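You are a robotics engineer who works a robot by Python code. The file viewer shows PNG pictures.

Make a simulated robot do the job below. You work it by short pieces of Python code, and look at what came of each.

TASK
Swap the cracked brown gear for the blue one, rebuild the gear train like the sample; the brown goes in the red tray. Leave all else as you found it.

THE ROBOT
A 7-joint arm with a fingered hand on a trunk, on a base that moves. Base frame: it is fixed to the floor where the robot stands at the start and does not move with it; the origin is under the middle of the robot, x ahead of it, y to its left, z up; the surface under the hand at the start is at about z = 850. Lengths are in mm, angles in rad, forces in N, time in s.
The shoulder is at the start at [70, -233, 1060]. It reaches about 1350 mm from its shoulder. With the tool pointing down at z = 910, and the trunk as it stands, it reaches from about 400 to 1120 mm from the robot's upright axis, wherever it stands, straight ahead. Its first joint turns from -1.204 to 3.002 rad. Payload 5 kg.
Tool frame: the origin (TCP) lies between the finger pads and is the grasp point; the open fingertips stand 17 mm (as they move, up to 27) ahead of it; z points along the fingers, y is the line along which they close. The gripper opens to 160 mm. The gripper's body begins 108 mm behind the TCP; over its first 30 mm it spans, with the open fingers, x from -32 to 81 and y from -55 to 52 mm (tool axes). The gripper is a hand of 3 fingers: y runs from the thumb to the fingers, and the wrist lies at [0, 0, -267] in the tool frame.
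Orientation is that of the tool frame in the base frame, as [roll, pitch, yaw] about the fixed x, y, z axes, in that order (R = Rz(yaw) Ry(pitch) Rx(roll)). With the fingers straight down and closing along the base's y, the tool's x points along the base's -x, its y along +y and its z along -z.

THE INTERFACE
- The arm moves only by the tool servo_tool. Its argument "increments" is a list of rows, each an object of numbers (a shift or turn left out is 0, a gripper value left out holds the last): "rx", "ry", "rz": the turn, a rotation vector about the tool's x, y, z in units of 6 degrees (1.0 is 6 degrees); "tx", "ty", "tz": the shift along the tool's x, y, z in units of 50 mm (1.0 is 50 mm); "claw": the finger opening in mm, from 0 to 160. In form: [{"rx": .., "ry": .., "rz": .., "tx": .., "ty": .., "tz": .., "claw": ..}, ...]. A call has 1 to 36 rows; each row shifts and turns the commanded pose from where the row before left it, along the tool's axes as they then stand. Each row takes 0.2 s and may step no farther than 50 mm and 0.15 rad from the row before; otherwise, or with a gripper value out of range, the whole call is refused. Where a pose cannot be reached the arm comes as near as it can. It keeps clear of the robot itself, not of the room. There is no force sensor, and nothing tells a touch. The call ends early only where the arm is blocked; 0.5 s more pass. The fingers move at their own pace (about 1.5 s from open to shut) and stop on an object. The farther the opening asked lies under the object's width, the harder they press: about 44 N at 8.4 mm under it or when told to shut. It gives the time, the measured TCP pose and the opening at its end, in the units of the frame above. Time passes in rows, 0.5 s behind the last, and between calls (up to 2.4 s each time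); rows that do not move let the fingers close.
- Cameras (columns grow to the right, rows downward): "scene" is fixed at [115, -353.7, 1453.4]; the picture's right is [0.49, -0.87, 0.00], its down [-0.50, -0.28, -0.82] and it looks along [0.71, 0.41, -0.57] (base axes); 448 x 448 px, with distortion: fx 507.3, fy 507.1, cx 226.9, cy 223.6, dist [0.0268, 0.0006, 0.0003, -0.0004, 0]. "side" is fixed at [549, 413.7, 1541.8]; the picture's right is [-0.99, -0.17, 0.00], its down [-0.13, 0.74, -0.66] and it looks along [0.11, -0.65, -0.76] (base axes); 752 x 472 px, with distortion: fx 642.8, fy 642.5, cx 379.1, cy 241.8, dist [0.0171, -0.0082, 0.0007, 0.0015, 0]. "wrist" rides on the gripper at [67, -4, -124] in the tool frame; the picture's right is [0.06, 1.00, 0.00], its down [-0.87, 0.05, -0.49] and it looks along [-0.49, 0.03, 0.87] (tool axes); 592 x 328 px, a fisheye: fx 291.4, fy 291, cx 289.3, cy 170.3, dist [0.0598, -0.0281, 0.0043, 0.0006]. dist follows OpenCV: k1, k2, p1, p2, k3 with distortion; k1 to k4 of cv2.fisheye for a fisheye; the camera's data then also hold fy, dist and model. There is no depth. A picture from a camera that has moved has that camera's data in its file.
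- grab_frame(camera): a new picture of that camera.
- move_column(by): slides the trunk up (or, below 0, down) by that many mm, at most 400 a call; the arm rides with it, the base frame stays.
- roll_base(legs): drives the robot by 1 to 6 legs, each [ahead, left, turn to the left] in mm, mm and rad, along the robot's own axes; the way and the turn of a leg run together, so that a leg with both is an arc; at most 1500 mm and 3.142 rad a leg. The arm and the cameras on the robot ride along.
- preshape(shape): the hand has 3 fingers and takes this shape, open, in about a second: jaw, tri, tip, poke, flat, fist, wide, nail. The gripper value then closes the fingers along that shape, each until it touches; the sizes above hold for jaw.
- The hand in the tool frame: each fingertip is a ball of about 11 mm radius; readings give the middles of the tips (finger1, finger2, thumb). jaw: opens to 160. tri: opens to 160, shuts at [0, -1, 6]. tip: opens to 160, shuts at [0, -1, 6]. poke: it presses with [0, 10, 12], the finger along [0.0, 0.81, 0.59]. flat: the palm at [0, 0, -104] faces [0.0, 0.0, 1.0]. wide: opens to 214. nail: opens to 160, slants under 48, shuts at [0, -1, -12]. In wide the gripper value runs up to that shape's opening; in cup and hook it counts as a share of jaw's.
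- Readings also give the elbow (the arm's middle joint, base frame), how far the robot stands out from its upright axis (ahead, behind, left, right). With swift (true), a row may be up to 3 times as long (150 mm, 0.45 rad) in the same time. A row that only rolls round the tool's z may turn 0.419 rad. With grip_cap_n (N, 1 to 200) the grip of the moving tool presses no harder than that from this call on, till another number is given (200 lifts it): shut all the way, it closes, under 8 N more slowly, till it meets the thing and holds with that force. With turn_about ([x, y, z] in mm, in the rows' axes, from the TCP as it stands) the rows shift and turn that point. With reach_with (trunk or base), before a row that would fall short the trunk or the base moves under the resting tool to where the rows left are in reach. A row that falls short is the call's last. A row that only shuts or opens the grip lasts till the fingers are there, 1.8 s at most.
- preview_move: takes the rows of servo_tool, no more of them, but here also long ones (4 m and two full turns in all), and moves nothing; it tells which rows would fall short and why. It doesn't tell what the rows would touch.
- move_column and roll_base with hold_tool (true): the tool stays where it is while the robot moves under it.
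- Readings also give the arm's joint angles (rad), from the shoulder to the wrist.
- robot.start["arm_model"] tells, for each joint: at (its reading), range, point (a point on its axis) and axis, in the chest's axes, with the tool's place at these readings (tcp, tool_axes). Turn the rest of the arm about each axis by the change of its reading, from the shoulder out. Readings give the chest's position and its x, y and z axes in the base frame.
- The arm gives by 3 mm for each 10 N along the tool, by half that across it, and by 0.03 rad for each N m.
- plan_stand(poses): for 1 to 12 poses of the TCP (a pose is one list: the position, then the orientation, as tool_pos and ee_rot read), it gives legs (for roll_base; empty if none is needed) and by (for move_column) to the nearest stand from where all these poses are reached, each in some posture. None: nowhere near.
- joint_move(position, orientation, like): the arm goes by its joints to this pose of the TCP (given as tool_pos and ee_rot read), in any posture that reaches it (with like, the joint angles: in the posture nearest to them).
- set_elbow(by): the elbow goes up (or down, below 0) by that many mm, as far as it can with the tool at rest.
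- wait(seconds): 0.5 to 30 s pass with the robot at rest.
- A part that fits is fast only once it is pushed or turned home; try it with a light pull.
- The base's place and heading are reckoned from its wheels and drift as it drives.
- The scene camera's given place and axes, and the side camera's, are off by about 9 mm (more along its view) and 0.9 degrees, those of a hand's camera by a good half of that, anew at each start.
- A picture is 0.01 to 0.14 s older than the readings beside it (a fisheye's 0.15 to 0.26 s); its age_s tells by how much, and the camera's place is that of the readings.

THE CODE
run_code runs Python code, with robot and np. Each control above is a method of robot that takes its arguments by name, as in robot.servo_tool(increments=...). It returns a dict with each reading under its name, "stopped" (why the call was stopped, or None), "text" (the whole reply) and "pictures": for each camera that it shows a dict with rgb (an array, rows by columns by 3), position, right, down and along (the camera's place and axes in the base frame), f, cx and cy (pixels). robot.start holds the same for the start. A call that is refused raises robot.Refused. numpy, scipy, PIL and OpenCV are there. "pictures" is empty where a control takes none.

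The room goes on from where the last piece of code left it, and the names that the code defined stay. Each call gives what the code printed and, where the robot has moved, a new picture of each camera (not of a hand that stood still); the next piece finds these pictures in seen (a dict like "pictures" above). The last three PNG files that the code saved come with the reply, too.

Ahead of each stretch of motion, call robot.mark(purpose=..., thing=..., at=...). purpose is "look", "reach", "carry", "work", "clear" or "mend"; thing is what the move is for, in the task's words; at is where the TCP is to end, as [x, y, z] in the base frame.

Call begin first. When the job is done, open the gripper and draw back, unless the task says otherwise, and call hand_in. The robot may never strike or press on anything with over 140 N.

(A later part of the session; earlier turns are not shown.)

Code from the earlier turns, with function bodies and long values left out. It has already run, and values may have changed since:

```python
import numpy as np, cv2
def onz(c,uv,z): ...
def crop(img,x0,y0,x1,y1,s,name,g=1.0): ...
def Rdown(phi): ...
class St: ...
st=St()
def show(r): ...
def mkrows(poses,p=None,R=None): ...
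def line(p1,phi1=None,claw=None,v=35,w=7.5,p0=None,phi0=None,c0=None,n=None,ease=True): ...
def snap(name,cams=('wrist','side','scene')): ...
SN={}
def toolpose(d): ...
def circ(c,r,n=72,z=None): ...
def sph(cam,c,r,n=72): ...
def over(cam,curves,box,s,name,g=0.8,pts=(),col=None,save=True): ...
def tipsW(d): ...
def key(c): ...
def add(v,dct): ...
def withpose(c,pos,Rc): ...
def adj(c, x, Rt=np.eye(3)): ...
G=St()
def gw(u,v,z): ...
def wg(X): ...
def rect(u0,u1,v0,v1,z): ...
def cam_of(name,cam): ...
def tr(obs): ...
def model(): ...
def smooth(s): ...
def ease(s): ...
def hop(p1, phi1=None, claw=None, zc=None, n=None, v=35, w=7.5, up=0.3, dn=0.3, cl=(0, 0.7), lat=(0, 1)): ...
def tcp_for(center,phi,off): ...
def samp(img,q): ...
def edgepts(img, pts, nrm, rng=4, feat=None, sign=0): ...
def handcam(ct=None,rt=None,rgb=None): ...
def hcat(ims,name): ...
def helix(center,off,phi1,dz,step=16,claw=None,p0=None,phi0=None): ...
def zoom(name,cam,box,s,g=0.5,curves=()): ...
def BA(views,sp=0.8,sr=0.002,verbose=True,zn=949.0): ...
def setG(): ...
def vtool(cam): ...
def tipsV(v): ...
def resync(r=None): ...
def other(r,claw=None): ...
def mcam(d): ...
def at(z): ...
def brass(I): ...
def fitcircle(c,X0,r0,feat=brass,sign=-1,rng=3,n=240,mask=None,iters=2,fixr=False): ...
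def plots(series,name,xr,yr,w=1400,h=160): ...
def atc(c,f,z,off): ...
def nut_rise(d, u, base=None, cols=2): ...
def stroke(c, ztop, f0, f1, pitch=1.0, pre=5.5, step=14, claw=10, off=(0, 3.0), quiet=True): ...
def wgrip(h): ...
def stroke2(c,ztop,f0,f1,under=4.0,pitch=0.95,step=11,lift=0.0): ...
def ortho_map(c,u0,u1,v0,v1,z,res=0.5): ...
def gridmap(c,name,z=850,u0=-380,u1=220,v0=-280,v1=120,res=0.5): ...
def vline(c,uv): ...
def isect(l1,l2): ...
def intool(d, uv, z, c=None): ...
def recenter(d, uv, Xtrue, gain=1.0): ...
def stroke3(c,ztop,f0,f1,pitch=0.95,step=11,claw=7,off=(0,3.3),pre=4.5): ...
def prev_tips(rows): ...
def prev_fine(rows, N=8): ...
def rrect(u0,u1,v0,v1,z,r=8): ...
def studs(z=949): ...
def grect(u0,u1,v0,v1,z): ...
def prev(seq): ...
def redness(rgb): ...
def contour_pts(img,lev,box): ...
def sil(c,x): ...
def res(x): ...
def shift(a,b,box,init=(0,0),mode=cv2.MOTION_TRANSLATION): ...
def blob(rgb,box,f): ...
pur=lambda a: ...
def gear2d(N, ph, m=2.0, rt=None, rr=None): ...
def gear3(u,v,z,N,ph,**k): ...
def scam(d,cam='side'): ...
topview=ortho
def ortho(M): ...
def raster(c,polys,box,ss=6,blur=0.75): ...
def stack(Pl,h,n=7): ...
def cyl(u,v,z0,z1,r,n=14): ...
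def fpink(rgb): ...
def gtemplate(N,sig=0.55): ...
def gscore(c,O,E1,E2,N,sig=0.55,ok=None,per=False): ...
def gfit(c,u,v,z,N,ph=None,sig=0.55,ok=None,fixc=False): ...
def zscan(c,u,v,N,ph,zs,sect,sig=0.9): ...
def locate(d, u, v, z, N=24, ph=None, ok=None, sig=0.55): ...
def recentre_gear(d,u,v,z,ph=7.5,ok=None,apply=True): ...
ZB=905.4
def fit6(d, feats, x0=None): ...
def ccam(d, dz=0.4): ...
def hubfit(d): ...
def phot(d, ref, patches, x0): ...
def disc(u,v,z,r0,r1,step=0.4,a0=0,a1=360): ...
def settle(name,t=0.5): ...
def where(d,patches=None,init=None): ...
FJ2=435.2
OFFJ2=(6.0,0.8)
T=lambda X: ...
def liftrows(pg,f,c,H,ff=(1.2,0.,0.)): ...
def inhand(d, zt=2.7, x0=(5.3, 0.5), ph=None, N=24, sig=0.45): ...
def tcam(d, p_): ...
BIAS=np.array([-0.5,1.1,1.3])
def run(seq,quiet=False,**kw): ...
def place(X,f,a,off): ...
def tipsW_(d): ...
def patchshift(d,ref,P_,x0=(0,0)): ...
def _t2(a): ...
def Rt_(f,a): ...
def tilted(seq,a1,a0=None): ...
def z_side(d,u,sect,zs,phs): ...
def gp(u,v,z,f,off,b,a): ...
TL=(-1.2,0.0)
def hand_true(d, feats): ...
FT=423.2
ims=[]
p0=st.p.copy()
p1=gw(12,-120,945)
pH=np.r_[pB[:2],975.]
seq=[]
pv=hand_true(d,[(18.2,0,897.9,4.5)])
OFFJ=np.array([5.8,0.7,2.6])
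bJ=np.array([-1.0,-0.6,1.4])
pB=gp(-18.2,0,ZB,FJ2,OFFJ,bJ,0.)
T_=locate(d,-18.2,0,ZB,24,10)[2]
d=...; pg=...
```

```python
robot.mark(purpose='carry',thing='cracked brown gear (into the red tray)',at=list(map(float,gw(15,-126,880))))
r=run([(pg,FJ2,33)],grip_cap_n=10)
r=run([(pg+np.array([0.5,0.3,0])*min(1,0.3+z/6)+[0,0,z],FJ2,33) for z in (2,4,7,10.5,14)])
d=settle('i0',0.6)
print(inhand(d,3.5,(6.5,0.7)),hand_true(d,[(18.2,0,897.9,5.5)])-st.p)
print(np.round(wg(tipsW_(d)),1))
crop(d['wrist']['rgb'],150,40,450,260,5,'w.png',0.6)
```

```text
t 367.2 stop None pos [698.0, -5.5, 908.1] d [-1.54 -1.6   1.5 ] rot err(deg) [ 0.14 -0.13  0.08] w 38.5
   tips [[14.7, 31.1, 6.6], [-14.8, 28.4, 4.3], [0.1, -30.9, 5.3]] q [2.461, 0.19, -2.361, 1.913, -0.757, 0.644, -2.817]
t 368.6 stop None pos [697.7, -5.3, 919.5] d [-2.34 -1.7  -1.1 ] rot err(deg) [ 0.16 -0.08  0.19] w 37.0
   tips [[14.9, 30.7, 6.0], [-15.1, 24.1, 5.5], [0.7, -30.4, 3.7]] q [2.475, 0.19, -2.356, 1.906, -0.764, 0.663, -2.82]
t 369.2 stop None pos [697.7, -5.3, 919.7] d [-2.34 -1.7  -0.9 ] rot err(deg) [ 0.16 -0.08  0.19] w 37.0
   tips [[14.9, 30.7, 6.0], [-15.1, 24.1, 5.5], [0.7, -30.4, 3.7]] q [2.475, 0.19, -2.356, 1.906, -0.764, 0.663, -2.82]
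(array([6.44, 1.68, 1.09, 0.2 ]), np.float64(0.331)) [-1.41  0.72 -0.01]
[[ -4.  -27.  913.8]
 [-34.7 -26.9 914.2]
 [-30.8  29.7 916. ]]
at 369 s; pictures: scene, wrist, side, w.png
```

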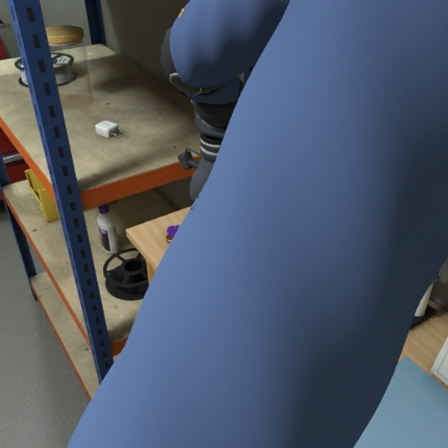

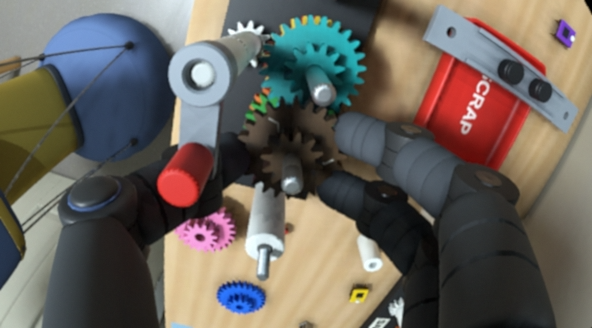

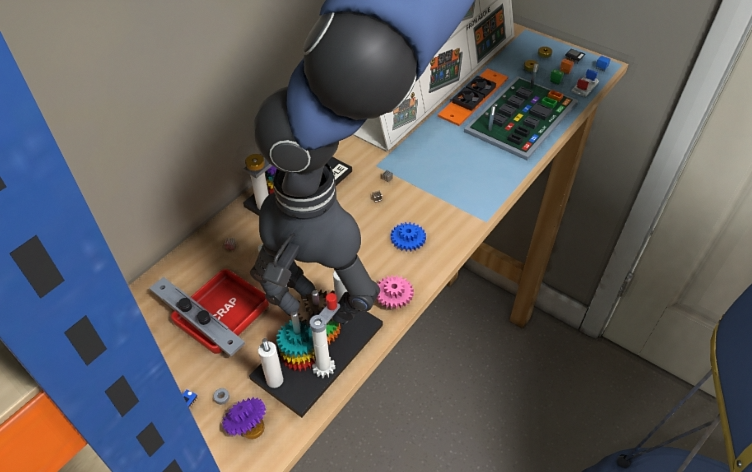

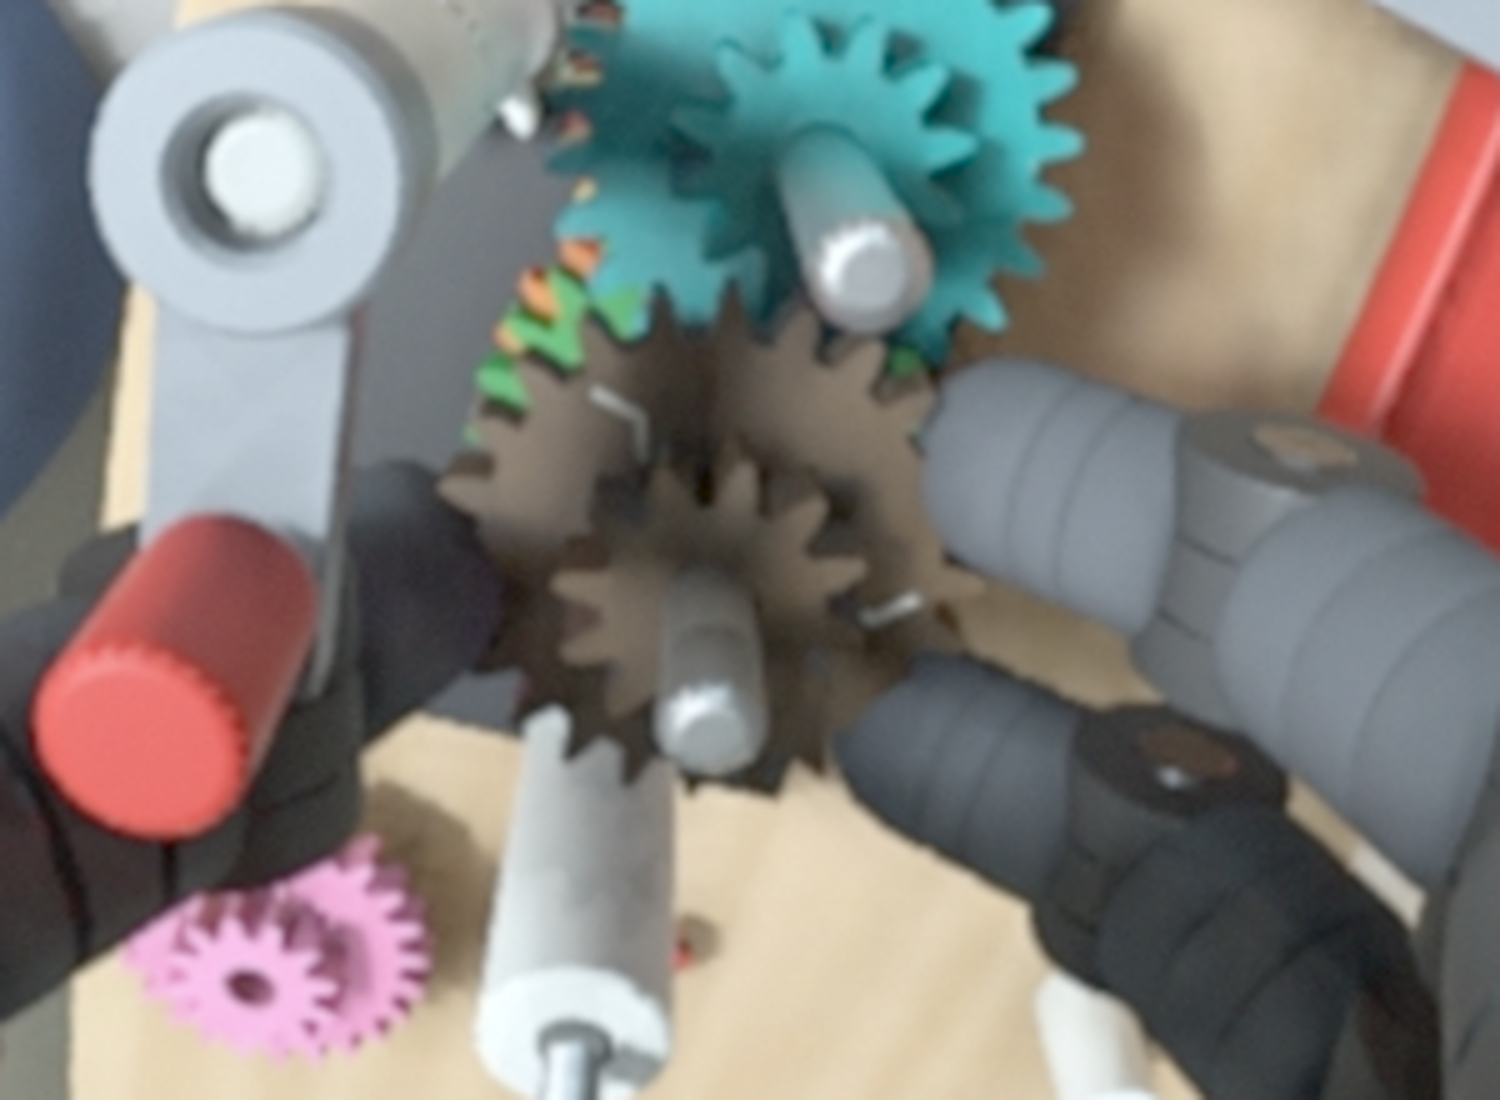

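```python
p0=st.p.copy()
r=run([(p0+np.array([0.4,-0.2,0])*min(1,z/10)+[0,0,z],FJ2,33) for z in (4,9,14,19,24,28)])
d=settle('i1',0.5)
print(inhand(d,1.1,(6.4,1.7),0.2),hand_true(d,[(18.2,0,897.9,5.5)])-st.p)
print(np.round(wg(tipsW_(d)),1))
crop(d['wrist']['rgb'],150,40,450,260,5,'w.png',0.6)
```

```text
t 370.8 stop None pos [698.5, -3.6, 948.6] d [-1.94  0.2  -0.  ] rot err(deg) [ 0.16 -0.08  0.19] w 37.2
   tips [[14.9, 29.2, 5.7], [-15.1, 24.1, 5.5], [0.7, -30.4, 3.7]] q [2.506, 0.194, -2.347, 1.89, -0.78, 0.709, -2.838]
t 371.3 stop None pos [698.6, -3.7, 948.6] d [-1.84  0.1  -0.  ] rot err(deg) [ 0.16 -0.08  0.19] w 37.2
   tips [[14.9, 29.2, 5.7], [-15.1, 24.1, 5.5], [0.7, -30.4, 3.7]] q [2.506, 0.194, -2.347, 1.89, -0.782, 0.709, -2.838]
(array([3.89, 1.16, 5.85, 0.07]), np.float64(0.445)) [-1.63  0.78 -0.48]
[[ -2.5 -25.6 943. ]
 [-32.9 -27.  943.1]
 [-29.   29.6 944.9]]
at 371 s; pictures: scene, wrist, side, w.png
```

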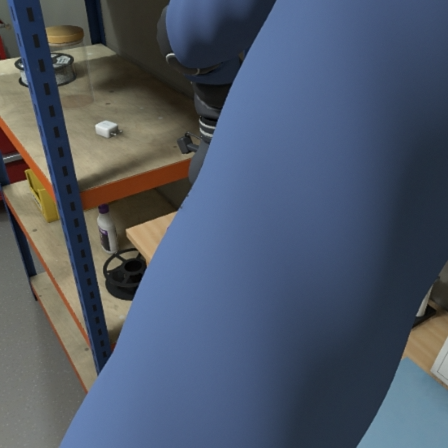

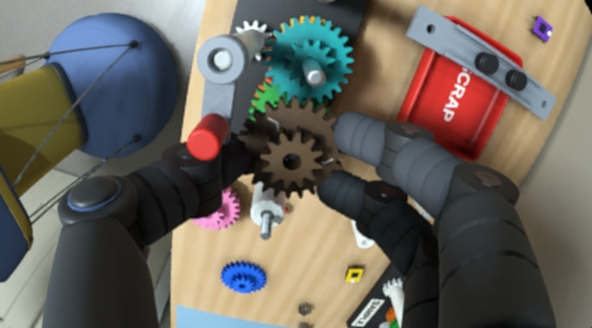

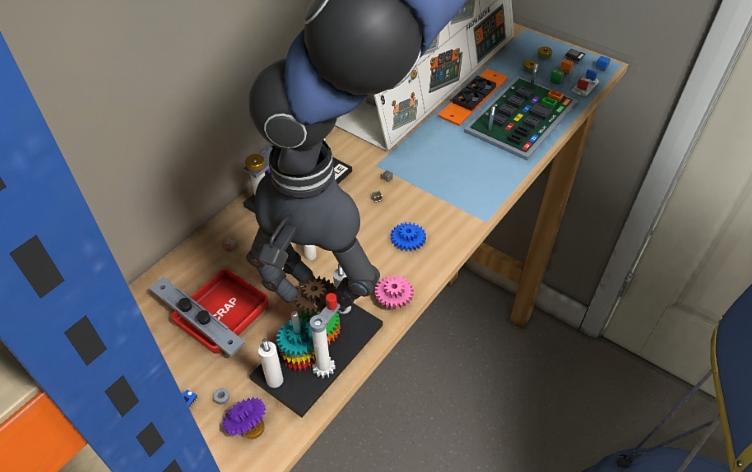

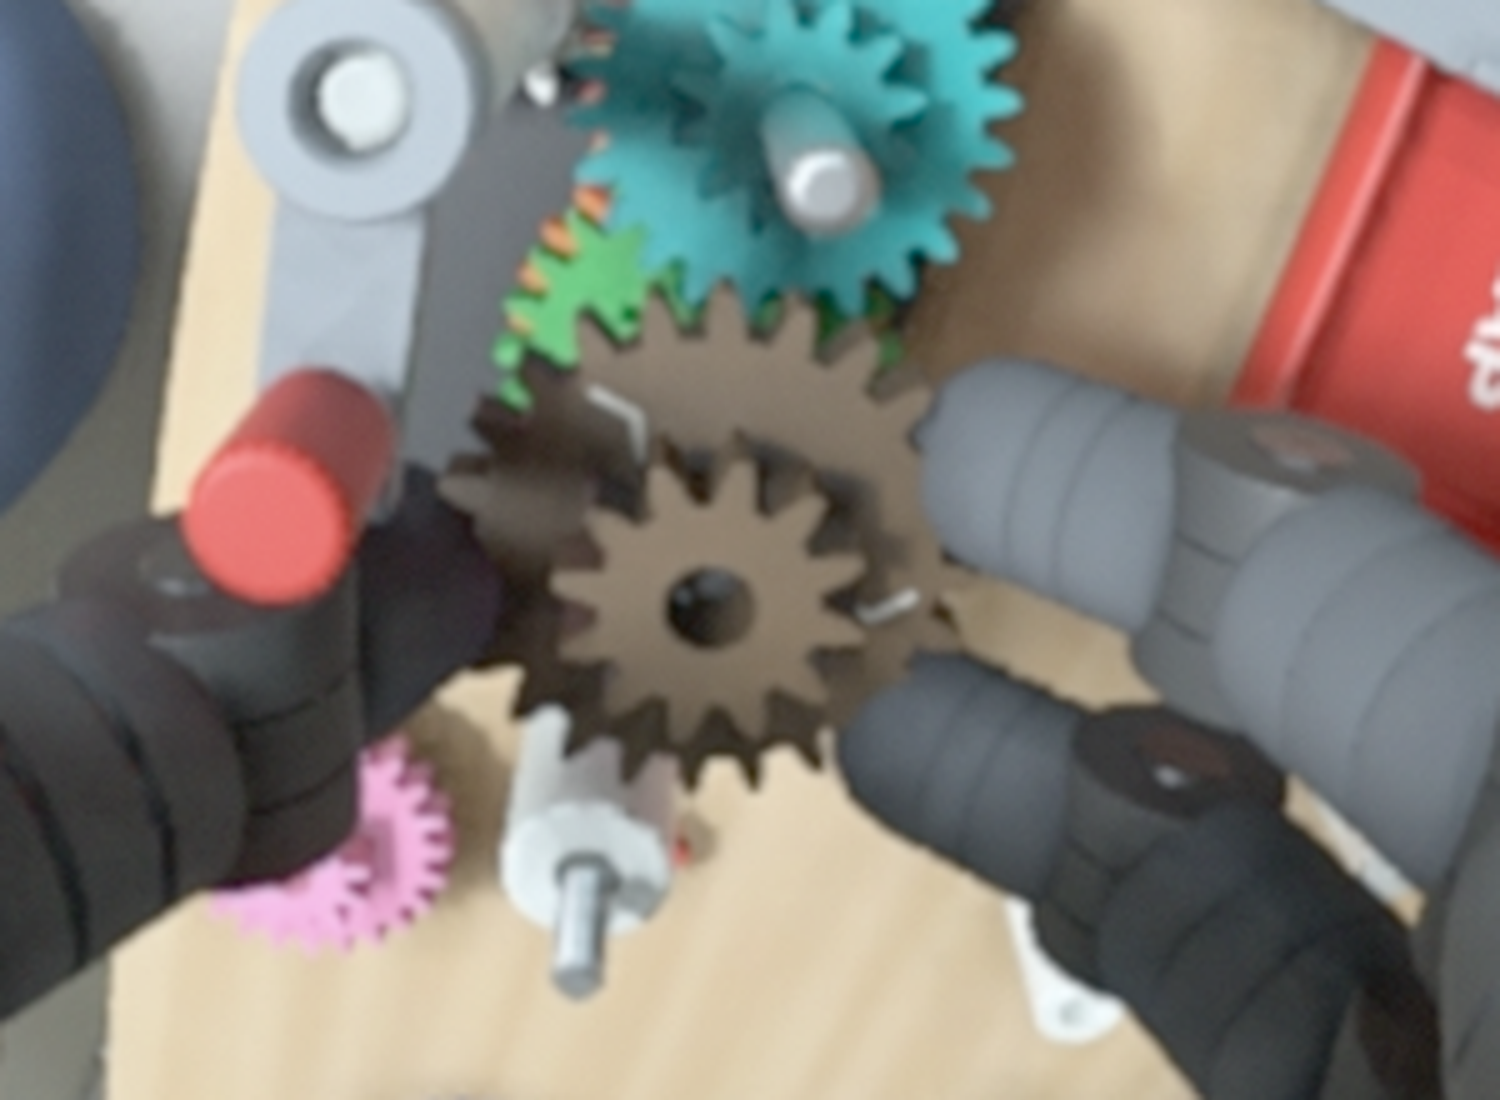

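```python
OFFJ=np.array([6.0,1.4,3.0]); p0=st.p.copy()
b0=place(gw(-18.2,0,945.3),FJ2,0.,OFFJ)-st.p; print(b0)
bT=np.array([-0.6,0.3,1.5])
W=[(-18.2,0,950,0),(-18.2,0,955,0),(-18.3,-1,960,0),(-18.5,-6,965,.02),(-17,-19,966,.1),(-11,-40,964,.27),(-3,-64,957,.5),(7,-88,945,.73),(15,-107,927,.9),(20,-117,908,1),(21,-119,894,1),(21,-119,886,1)]
seq=[]
for u,v,z,k in W:
    f=FJ2+(FT-FJ2)*k; a=(10.*k,0.); seq.append((gp(u,v,z,f,OFFJ,b0+(bT-b0)*k,a),f,33,a))
r=run(seq)
d=settle('i2',0.5)
print(np.round(wg(tipsW_(d)),1))
crop(d['side']['rgb'],130,230,330,400,6,'s.png',0.6)
topview(mcam(d),25,-125,60,865.5,0.12,0.6).save('t.png')
```

```text
[-2.66 -0.72 -0.3 ]
t 374.2 stop None pos [820.6, -23.3, 887.5] d [-1.14 -0.3  -0.2 ] rot err(deg) [-0.14 -0.28  0.31] w 36.2
   tips [[15.1, 29.9, 5.7], [-15.3, 26.6, 5.9], [0.0, -28.4, 4.3]] q [2.29, 0.152, -2.442, 1.534, -0.796, 0.895, -2.873]
t 374.7 stop None pos [820.7, -23.3, 887.6] d [-1.04 -0.3  -0.1 ] rot err(deg) [-0.04 -0.33  0.31] w 36.2
   tips [[15.1, 29.9, 5.7], [-15.3, 26.6, 5.9], [0.0, -28.4, 4.3]] q [2.29, 0.152, -2.442, 1.534, -0.796, 0.894, -2.873]
[[  29.5 -146.5  877. ]
 [  -0.9 -143.4  877.3]
 [  14.1  -89.3  888.2]]
at 375 s; pictures: scene, wrist, side, s.png, t.png
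```

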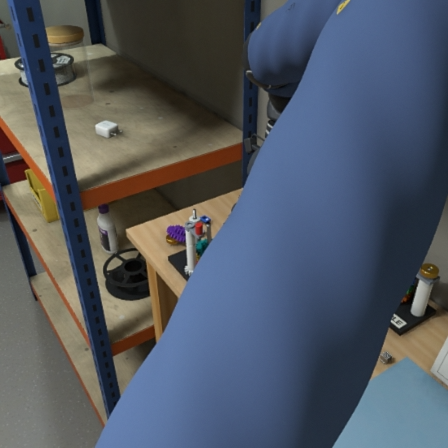

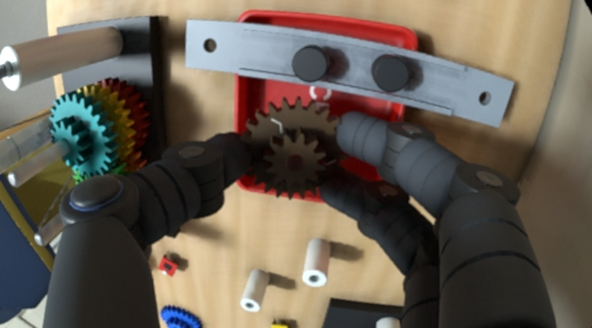

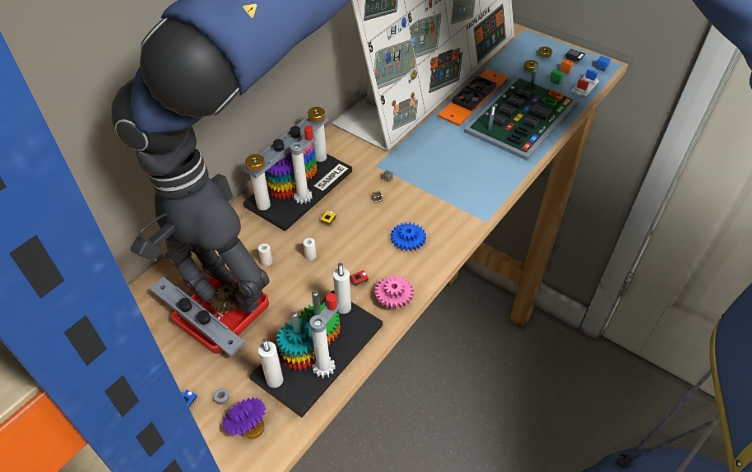

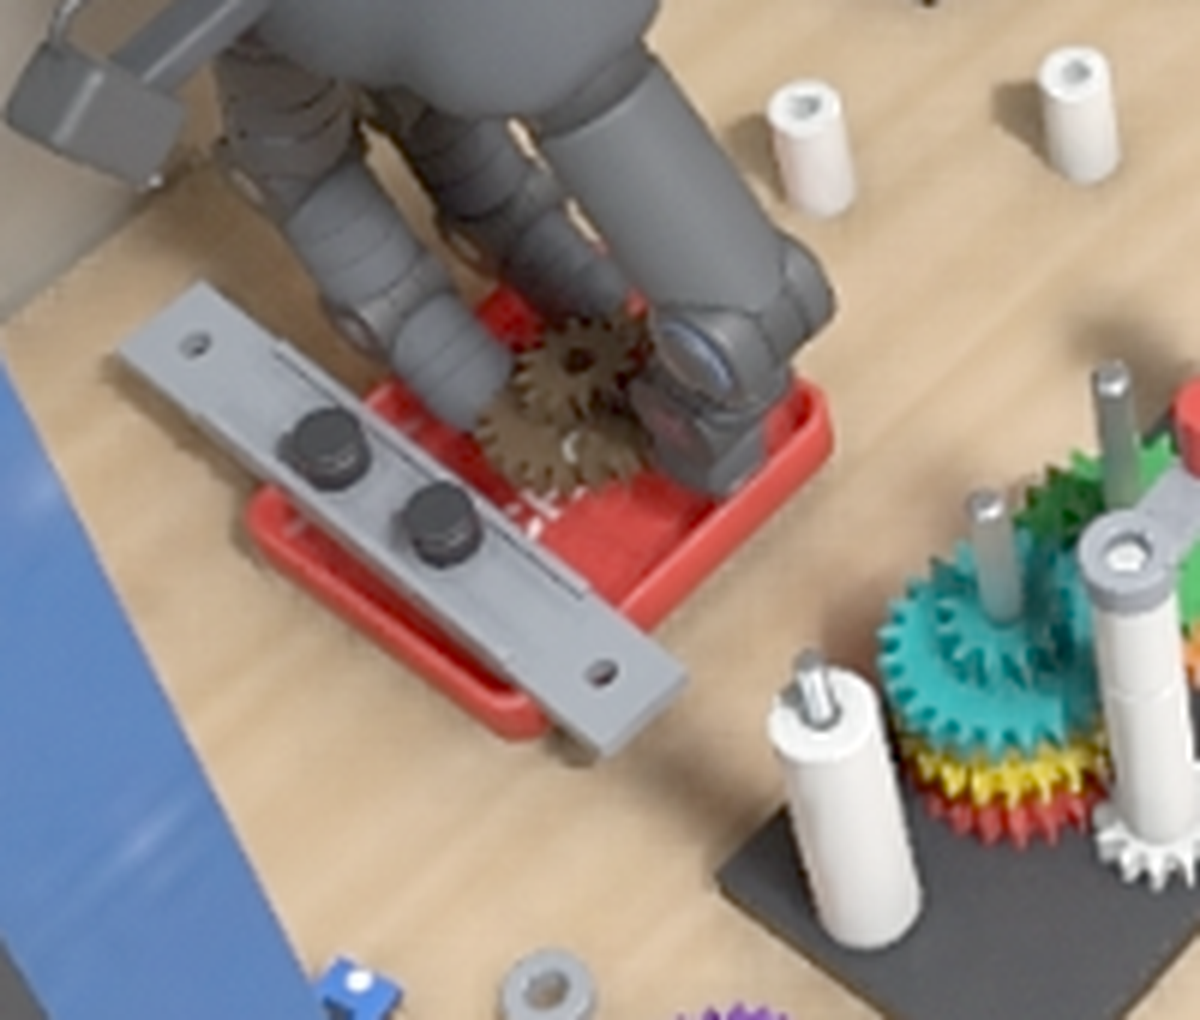

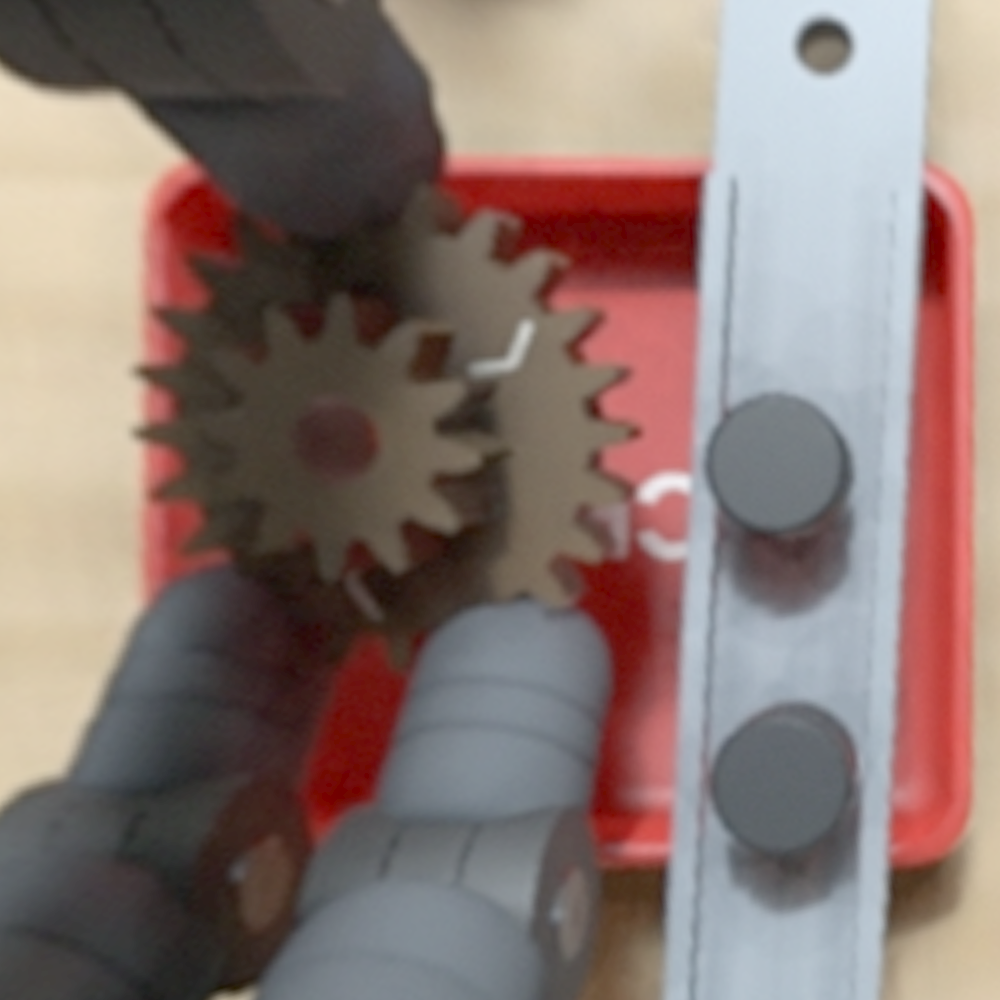

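```python
p0=st.p.copy(); p1=p0-1.2*G.v+[0,0,-8.5]
r=run(line(p1,FT,None,n=3),quiet=True)
robot.mark(purpose='clear',thing='cracked brown gear (in the red tray)',at=list(map(float,p1+[0,0,60])))
r=run([(p1,FT,49)],grip_cap_n=200)
d=settle('i3',0.5)
print(np.round(wg(tipsW_(d)),1))
crop(d['side']['rgb'],130,230,330,400,6,'s.png',0.6)
topview(mcam(d),25,-125,60,865.5,0.12,0.6).save('t.png')
```

```text
t 376.7 stop None pos [820.4, -25.4, 880.3] d [-2.44 -1.9   1.1 ] rot err(deg) [-0.04 -0.33  0.31] w 50.5
   tips [[15.5, 38.2, 5.9], [-15.1, 35.2, 5.9], [0.3, -35.9, 5.3]] q [2.281, 0.152, -2.445, 1.532, -0.791, 0.887, -2.873]
t 377.2 stop None pos [820.5, -25.5, 880.2] d [-2.34 -2.    1.  ] rot err(deg) [-0.04 -0.33  0.31] w 51.1
   tips [[15.5, 38.2, 5.9], [-15.1, 35.2, 5.9], [0.3, -35.9, 5.3]] q [2.281, 0.152, -2.445, 1.532, -0.791, 0.887, -2.873]
[[  27.9 -155.5  868. ]
 [  -2.7 -152.6  868.4]
 [  12.4  -82.6  881. ]]
at 377 s; pictures: scene, wrist, side, s.png, t.png
```

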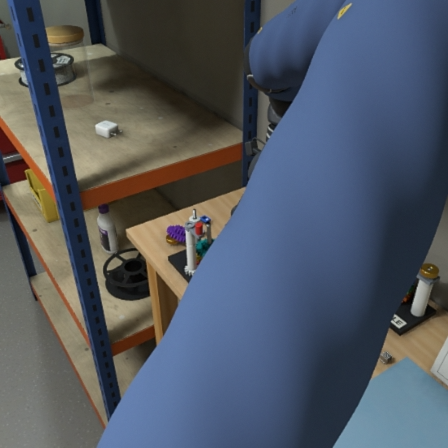

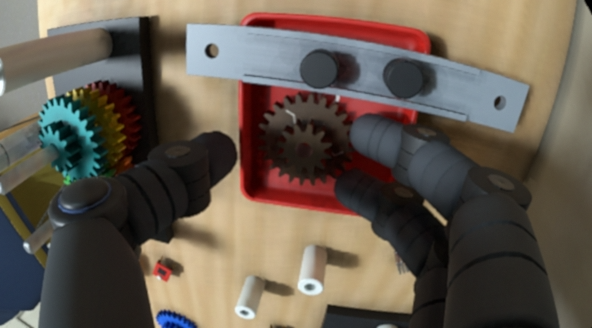

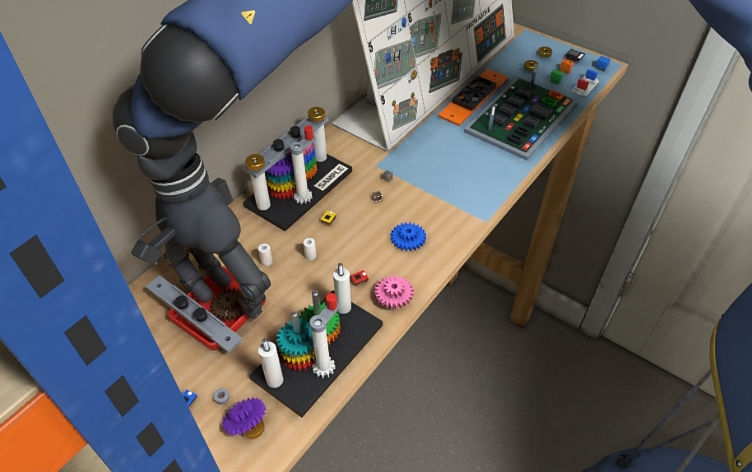

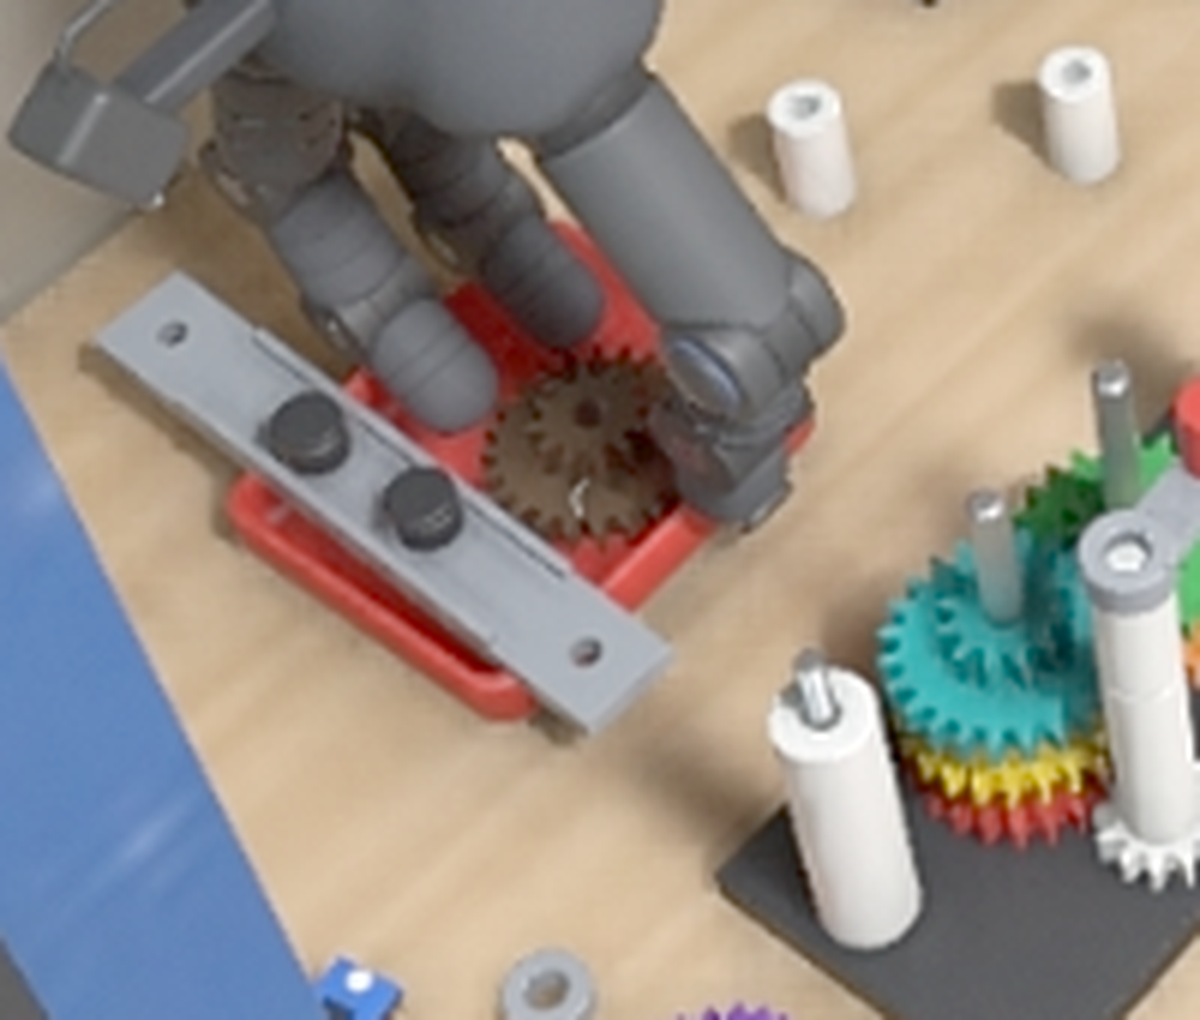

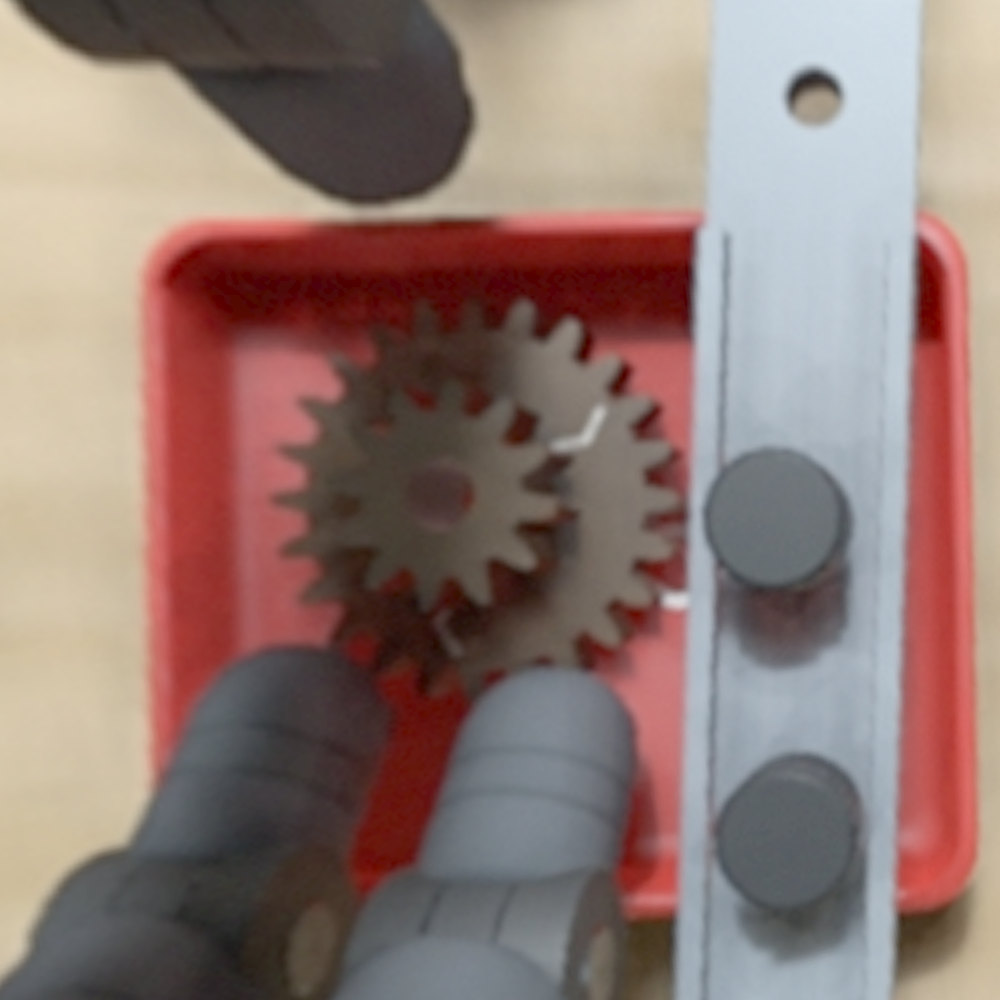

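```python
print([j['range'] for j in robot.start['arm_model']['joints']] if 'joints' in robot.start['arm_model'] else robot.start['arm_model'])
FBL=405.
pBl=gp(-222,-5.9,856.5,FBL,np.array([2.0,0,-2.3]),np.array([-0.7,0.6,1.35]),TL)
p0=st.p.copy(); p1=gw(8,-120,945)
r=run(tilted([(p0+0.8*G.v+[0,0,7],FT,49),(p0+1.5*G.v+[0,0,24],FT,49),(0.5*(p0+p1)+[0,0,18],FT,49),(p1,FT,49)],TL),quiet=True)
robot.mark(purpose='reach',thing='blue gear',at=list(map(float,pBl)))
r=other(robot.preshape(shape='nail'),160)
seq=[]
for u,v,z,k in ((0,-119,950,.03),(-22,-114,956,.12),(-56,-104,958,.27),(-95,-88,955,.45),(-134,-67,947,.63),(-170,-43,935,.8),(-200,-22,921,.92),(-218,-9,907,1),(-224,-5,898,1)):
    seq.append((gw(u,v,z),FT+(FBL-FT)*k,48))
r=run(seq,grip_cap_n=200)
d=settle('j0',0.6)
print(locate(d,-222,-5.9,856.5,24)[:3], locate(d,-222,-5.9,864.7,12)[:3])
crop(d['wrist']['rgb'],170,30,430,230,6,'w.png',0.6)
```

```text
{'at': [2.61572, 0.76917, -2.19824, 2.00311, -1.46067, 0.69708, 1.03707], 'range': [[-1.15192, 2.96706], [-0.40143, 2.56563], [-2.56563, 2.56563], [0.03491, 2.51327], [-1.46608, 1.46608], [-2.00713, 2.00713], [-3.00197, 3.00197]], 'point': [[66.5, -140.7, 1.4], [66.5, -228.6, 1.7], [126.9, -345.4, 107.2], [297.6, -595.8, 360.3], [562.8, -262.8, 347.7], [615.3, -294.2, 276.0], [615.6, -294.6, 221.0]], 'axis': [[0.0, -1.0, 0.0043], [0.8666, -0.0022, -0.4991], [0.3586, -0.6929, 0.6256], [-0.4976, 0.4251, 0.7561], [0.6565, -0.3851, 0.6486], [0.5088, 0.8609, -0.0038], [0.0056, -0.0077, -1.0]], 'slides': [False, False, False, False, False, False, False], 'tcp': [616.8, -296.2, 9.3], 'tool_axes': [[-1.0, 0.0, -0.0056], [0.0, 1.0, -0.0077], [0.0056, -0.0077, -1.0]]}
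t 379.4 stop None pos [818.4, -30.3, 945.7] d [-1.24 -0.5   0.7 ] rot err(deg) [-0.09 -0.31  0.42] w 159.4
   tips [[15.0, 89.2, 6.9], [-15.7, 88.9, 7.5], [0.4, -91.8, 5.4]] q [2.414, 0.14, -2.435, 1.627, -0.831, 0.764, -2.834]
t 381.7 stop None pos [612.7, -186.3, 898.8] d [ 0.36 -1.3   0.8 ] rot err(deg) [-0.15 -0.31  0.08] w 48.4
   tips [[14.7, 29.6, -13.1], [-15.5, 30.3, -13.1], [0.5, -31.5, -6.8]] q [2.428, 0.623, -2.218, 2.201, -1.126, 0.463, -2.468]
t 382.3 stop None pos [611.8, -187.6, 900.1] d [-0.54 -2.6   2.1 ] rot err(deg) [-0.23 -0.23  0.08] w 48.5
   tips [[14.5, 34.7, -12.1], [-15.2, 34.4, -11.5], [-0.6, -35.6, -12.5]] q [2.428, 0.623, -2.22, 2.203, -1.126, 0.464, -2.468]
(array([-222.45,   -4.92,   14.02]), np.float64(0.661), array([ 2.85, -1.09, 42.73])) (array([-222.95,   -4.92,    7.21]), np.float64(0.499), array([ 2.37, -0.72, 34.54]))
at 382 s; pictures: scene, wrist, side, w.png
```

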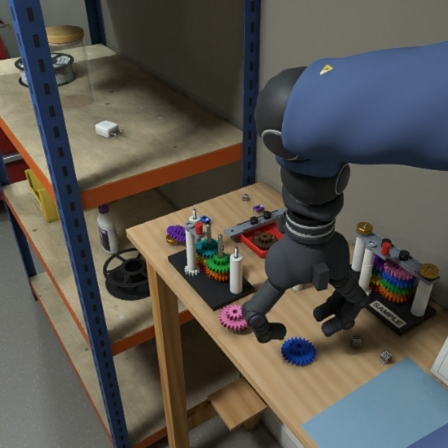

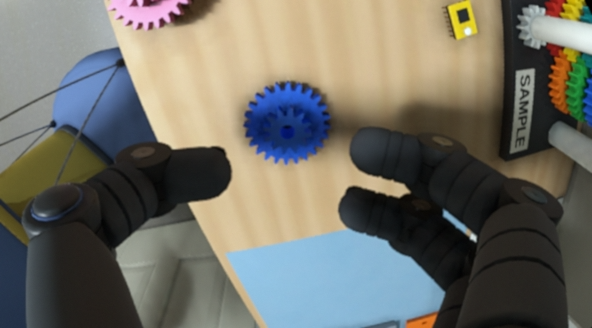

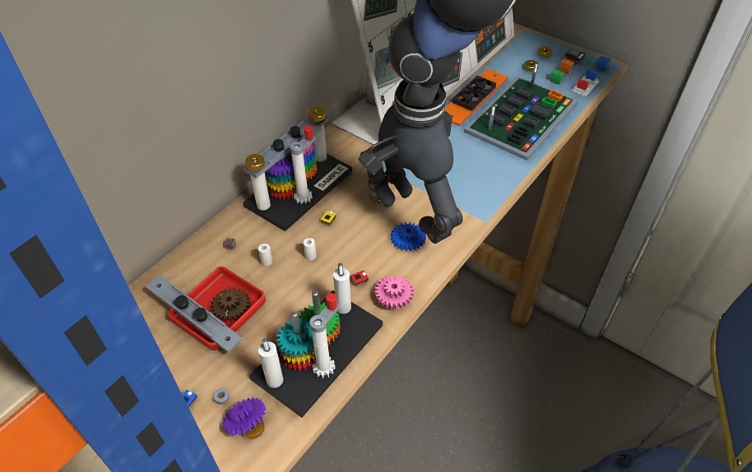

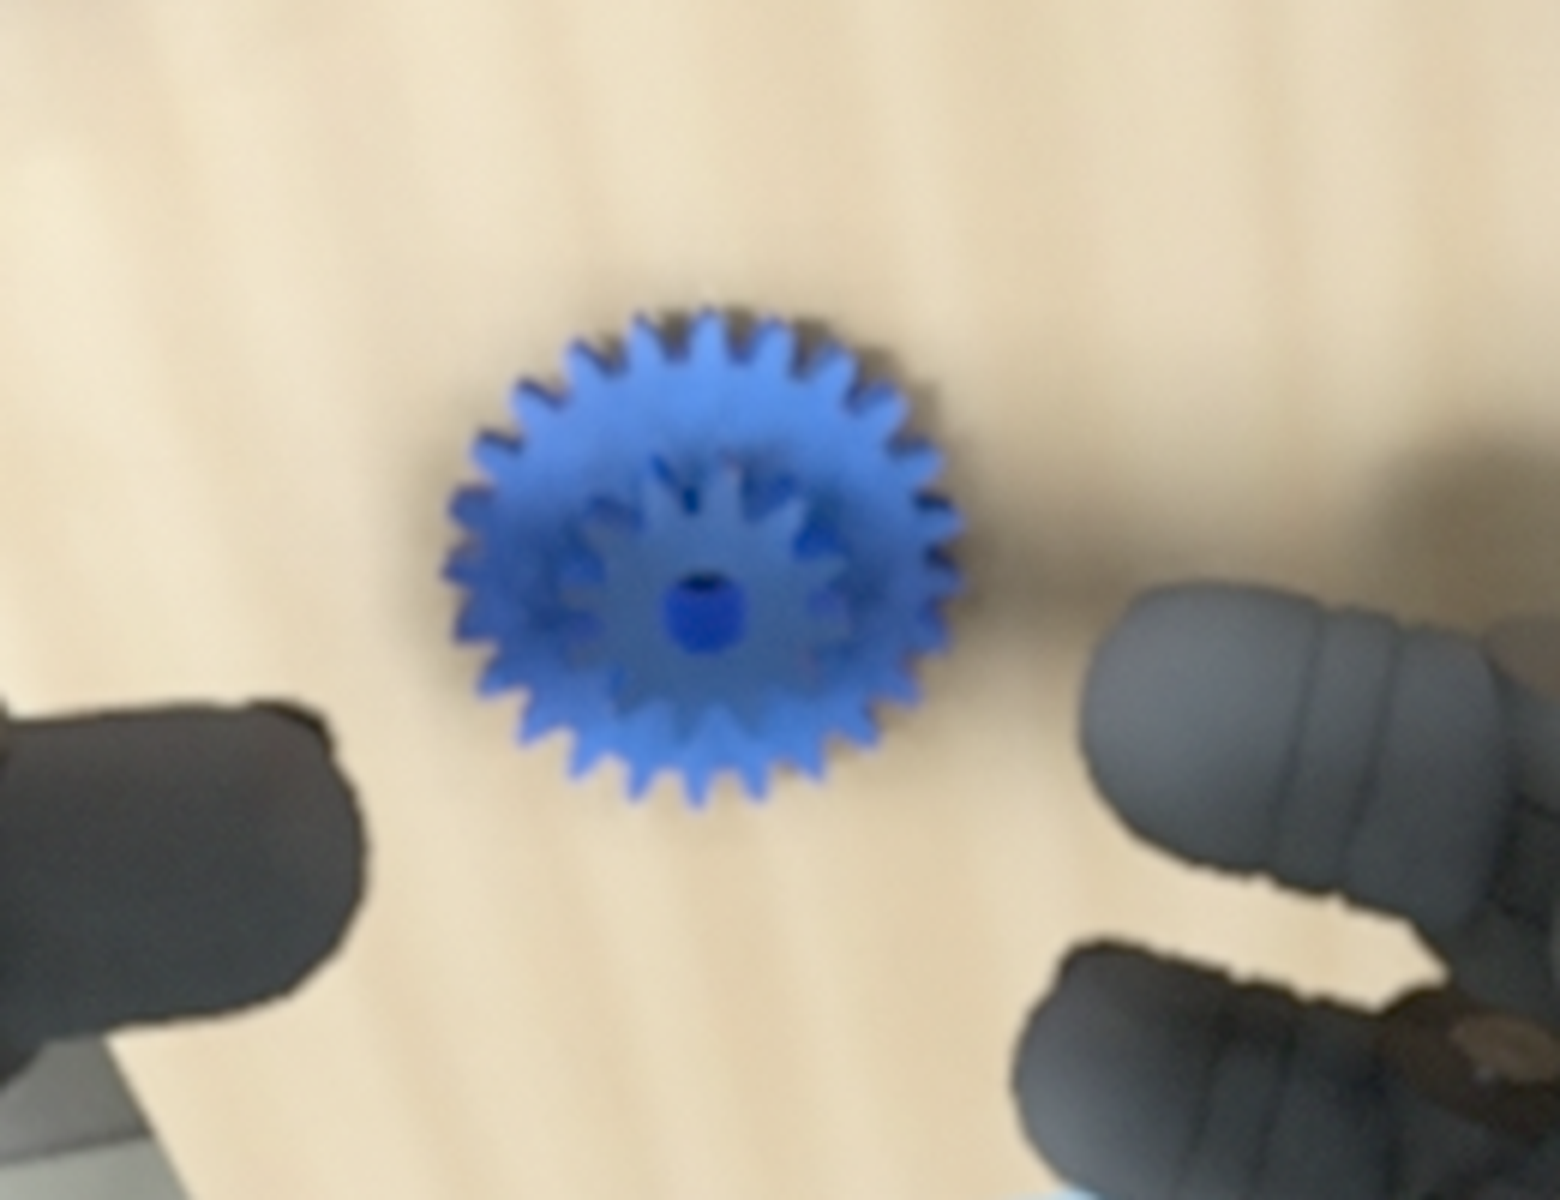

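```python
d=SN['j0']; print(inhand(d,42.7,(2.85,-1.1)))
x,s_,T_,c=locate(d,-222.4,-4.9,856.5,24,14); bb=vtool(c)[0]-st.p; print(bb)
FBL=400.7; OFFB=np.array([2.0,0,-2.3]); bb[2]=1.5
pBl=gp(x[0],x[1],856.5,FBL,OFFB,bb,TL); print(pBl)
r=run(line(pBl+[0,0,1.0],FBL,None,n=6))
d=settle('j1',0.6)
print(locate(d,x[0],x[1],856.5,24,14)[:3],inhand(d,-1,(2,0)),vtool(mcam(d))[0]-st.p)
print(np.round(wg(tipsW_(d)),1))
crop(d['wrist']['rgb'],170,70,430,260,6,'w.png',0.6)
crop(d['scene']['rgb'],230,290,370,400,8,'c.png',0.7)
```

```text
(array([ 1.73, -1.04, 45.65, 12.68]), np.float64(0.663))
[-1.37 -0.62  1.25]
[ 612.88 -184.35  852.7 ]
t 383.8 stop None pos [611.5, -185.8, 853.6] d [-1.34 -1.5  -0.1 ] rot err(deg) [-0.33 -0.28  0.13] w 48.5
   tips [[14.5, 34.7, -12.1], [-15.2, 34.4, -11.5], [-0.6, -35.6, -12.5]] q [2.32, 0.641, -2.178, 2.215, -1.154, 0.374, -2.384]
t 384.4 stop None pos [611.9, -185.8, 853.5] d [-0.94 -1.5  -0.2 ] rot err(deg) [-0.33 -0.28  0.13] w 48.5
   tips [[14.5, 34.7, -12.1], [-15.2, 34.4, -11.5], [-0.6, -35.6, -12.5]] q [2.32, 0.641, -2.18, 2.213, -1.154, 0.372, -2.386]
(array([-220.76,   -5.  ,   14.13]), np.float64(0.689), array([ 1.47, -0.63, -2.39])) (array([ 0.6 , -0.58, -0.8 ,  8.32]), np.float64(0.683)) [0.33 0.67 0.43]
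[[-224.5  -42.2  866.6]
 [-251.9  -30.6  866. ]
 [-211.8   28.5  865. ]]
at 384 s; pictures: scene, wrist, side, w.png, c.png
```

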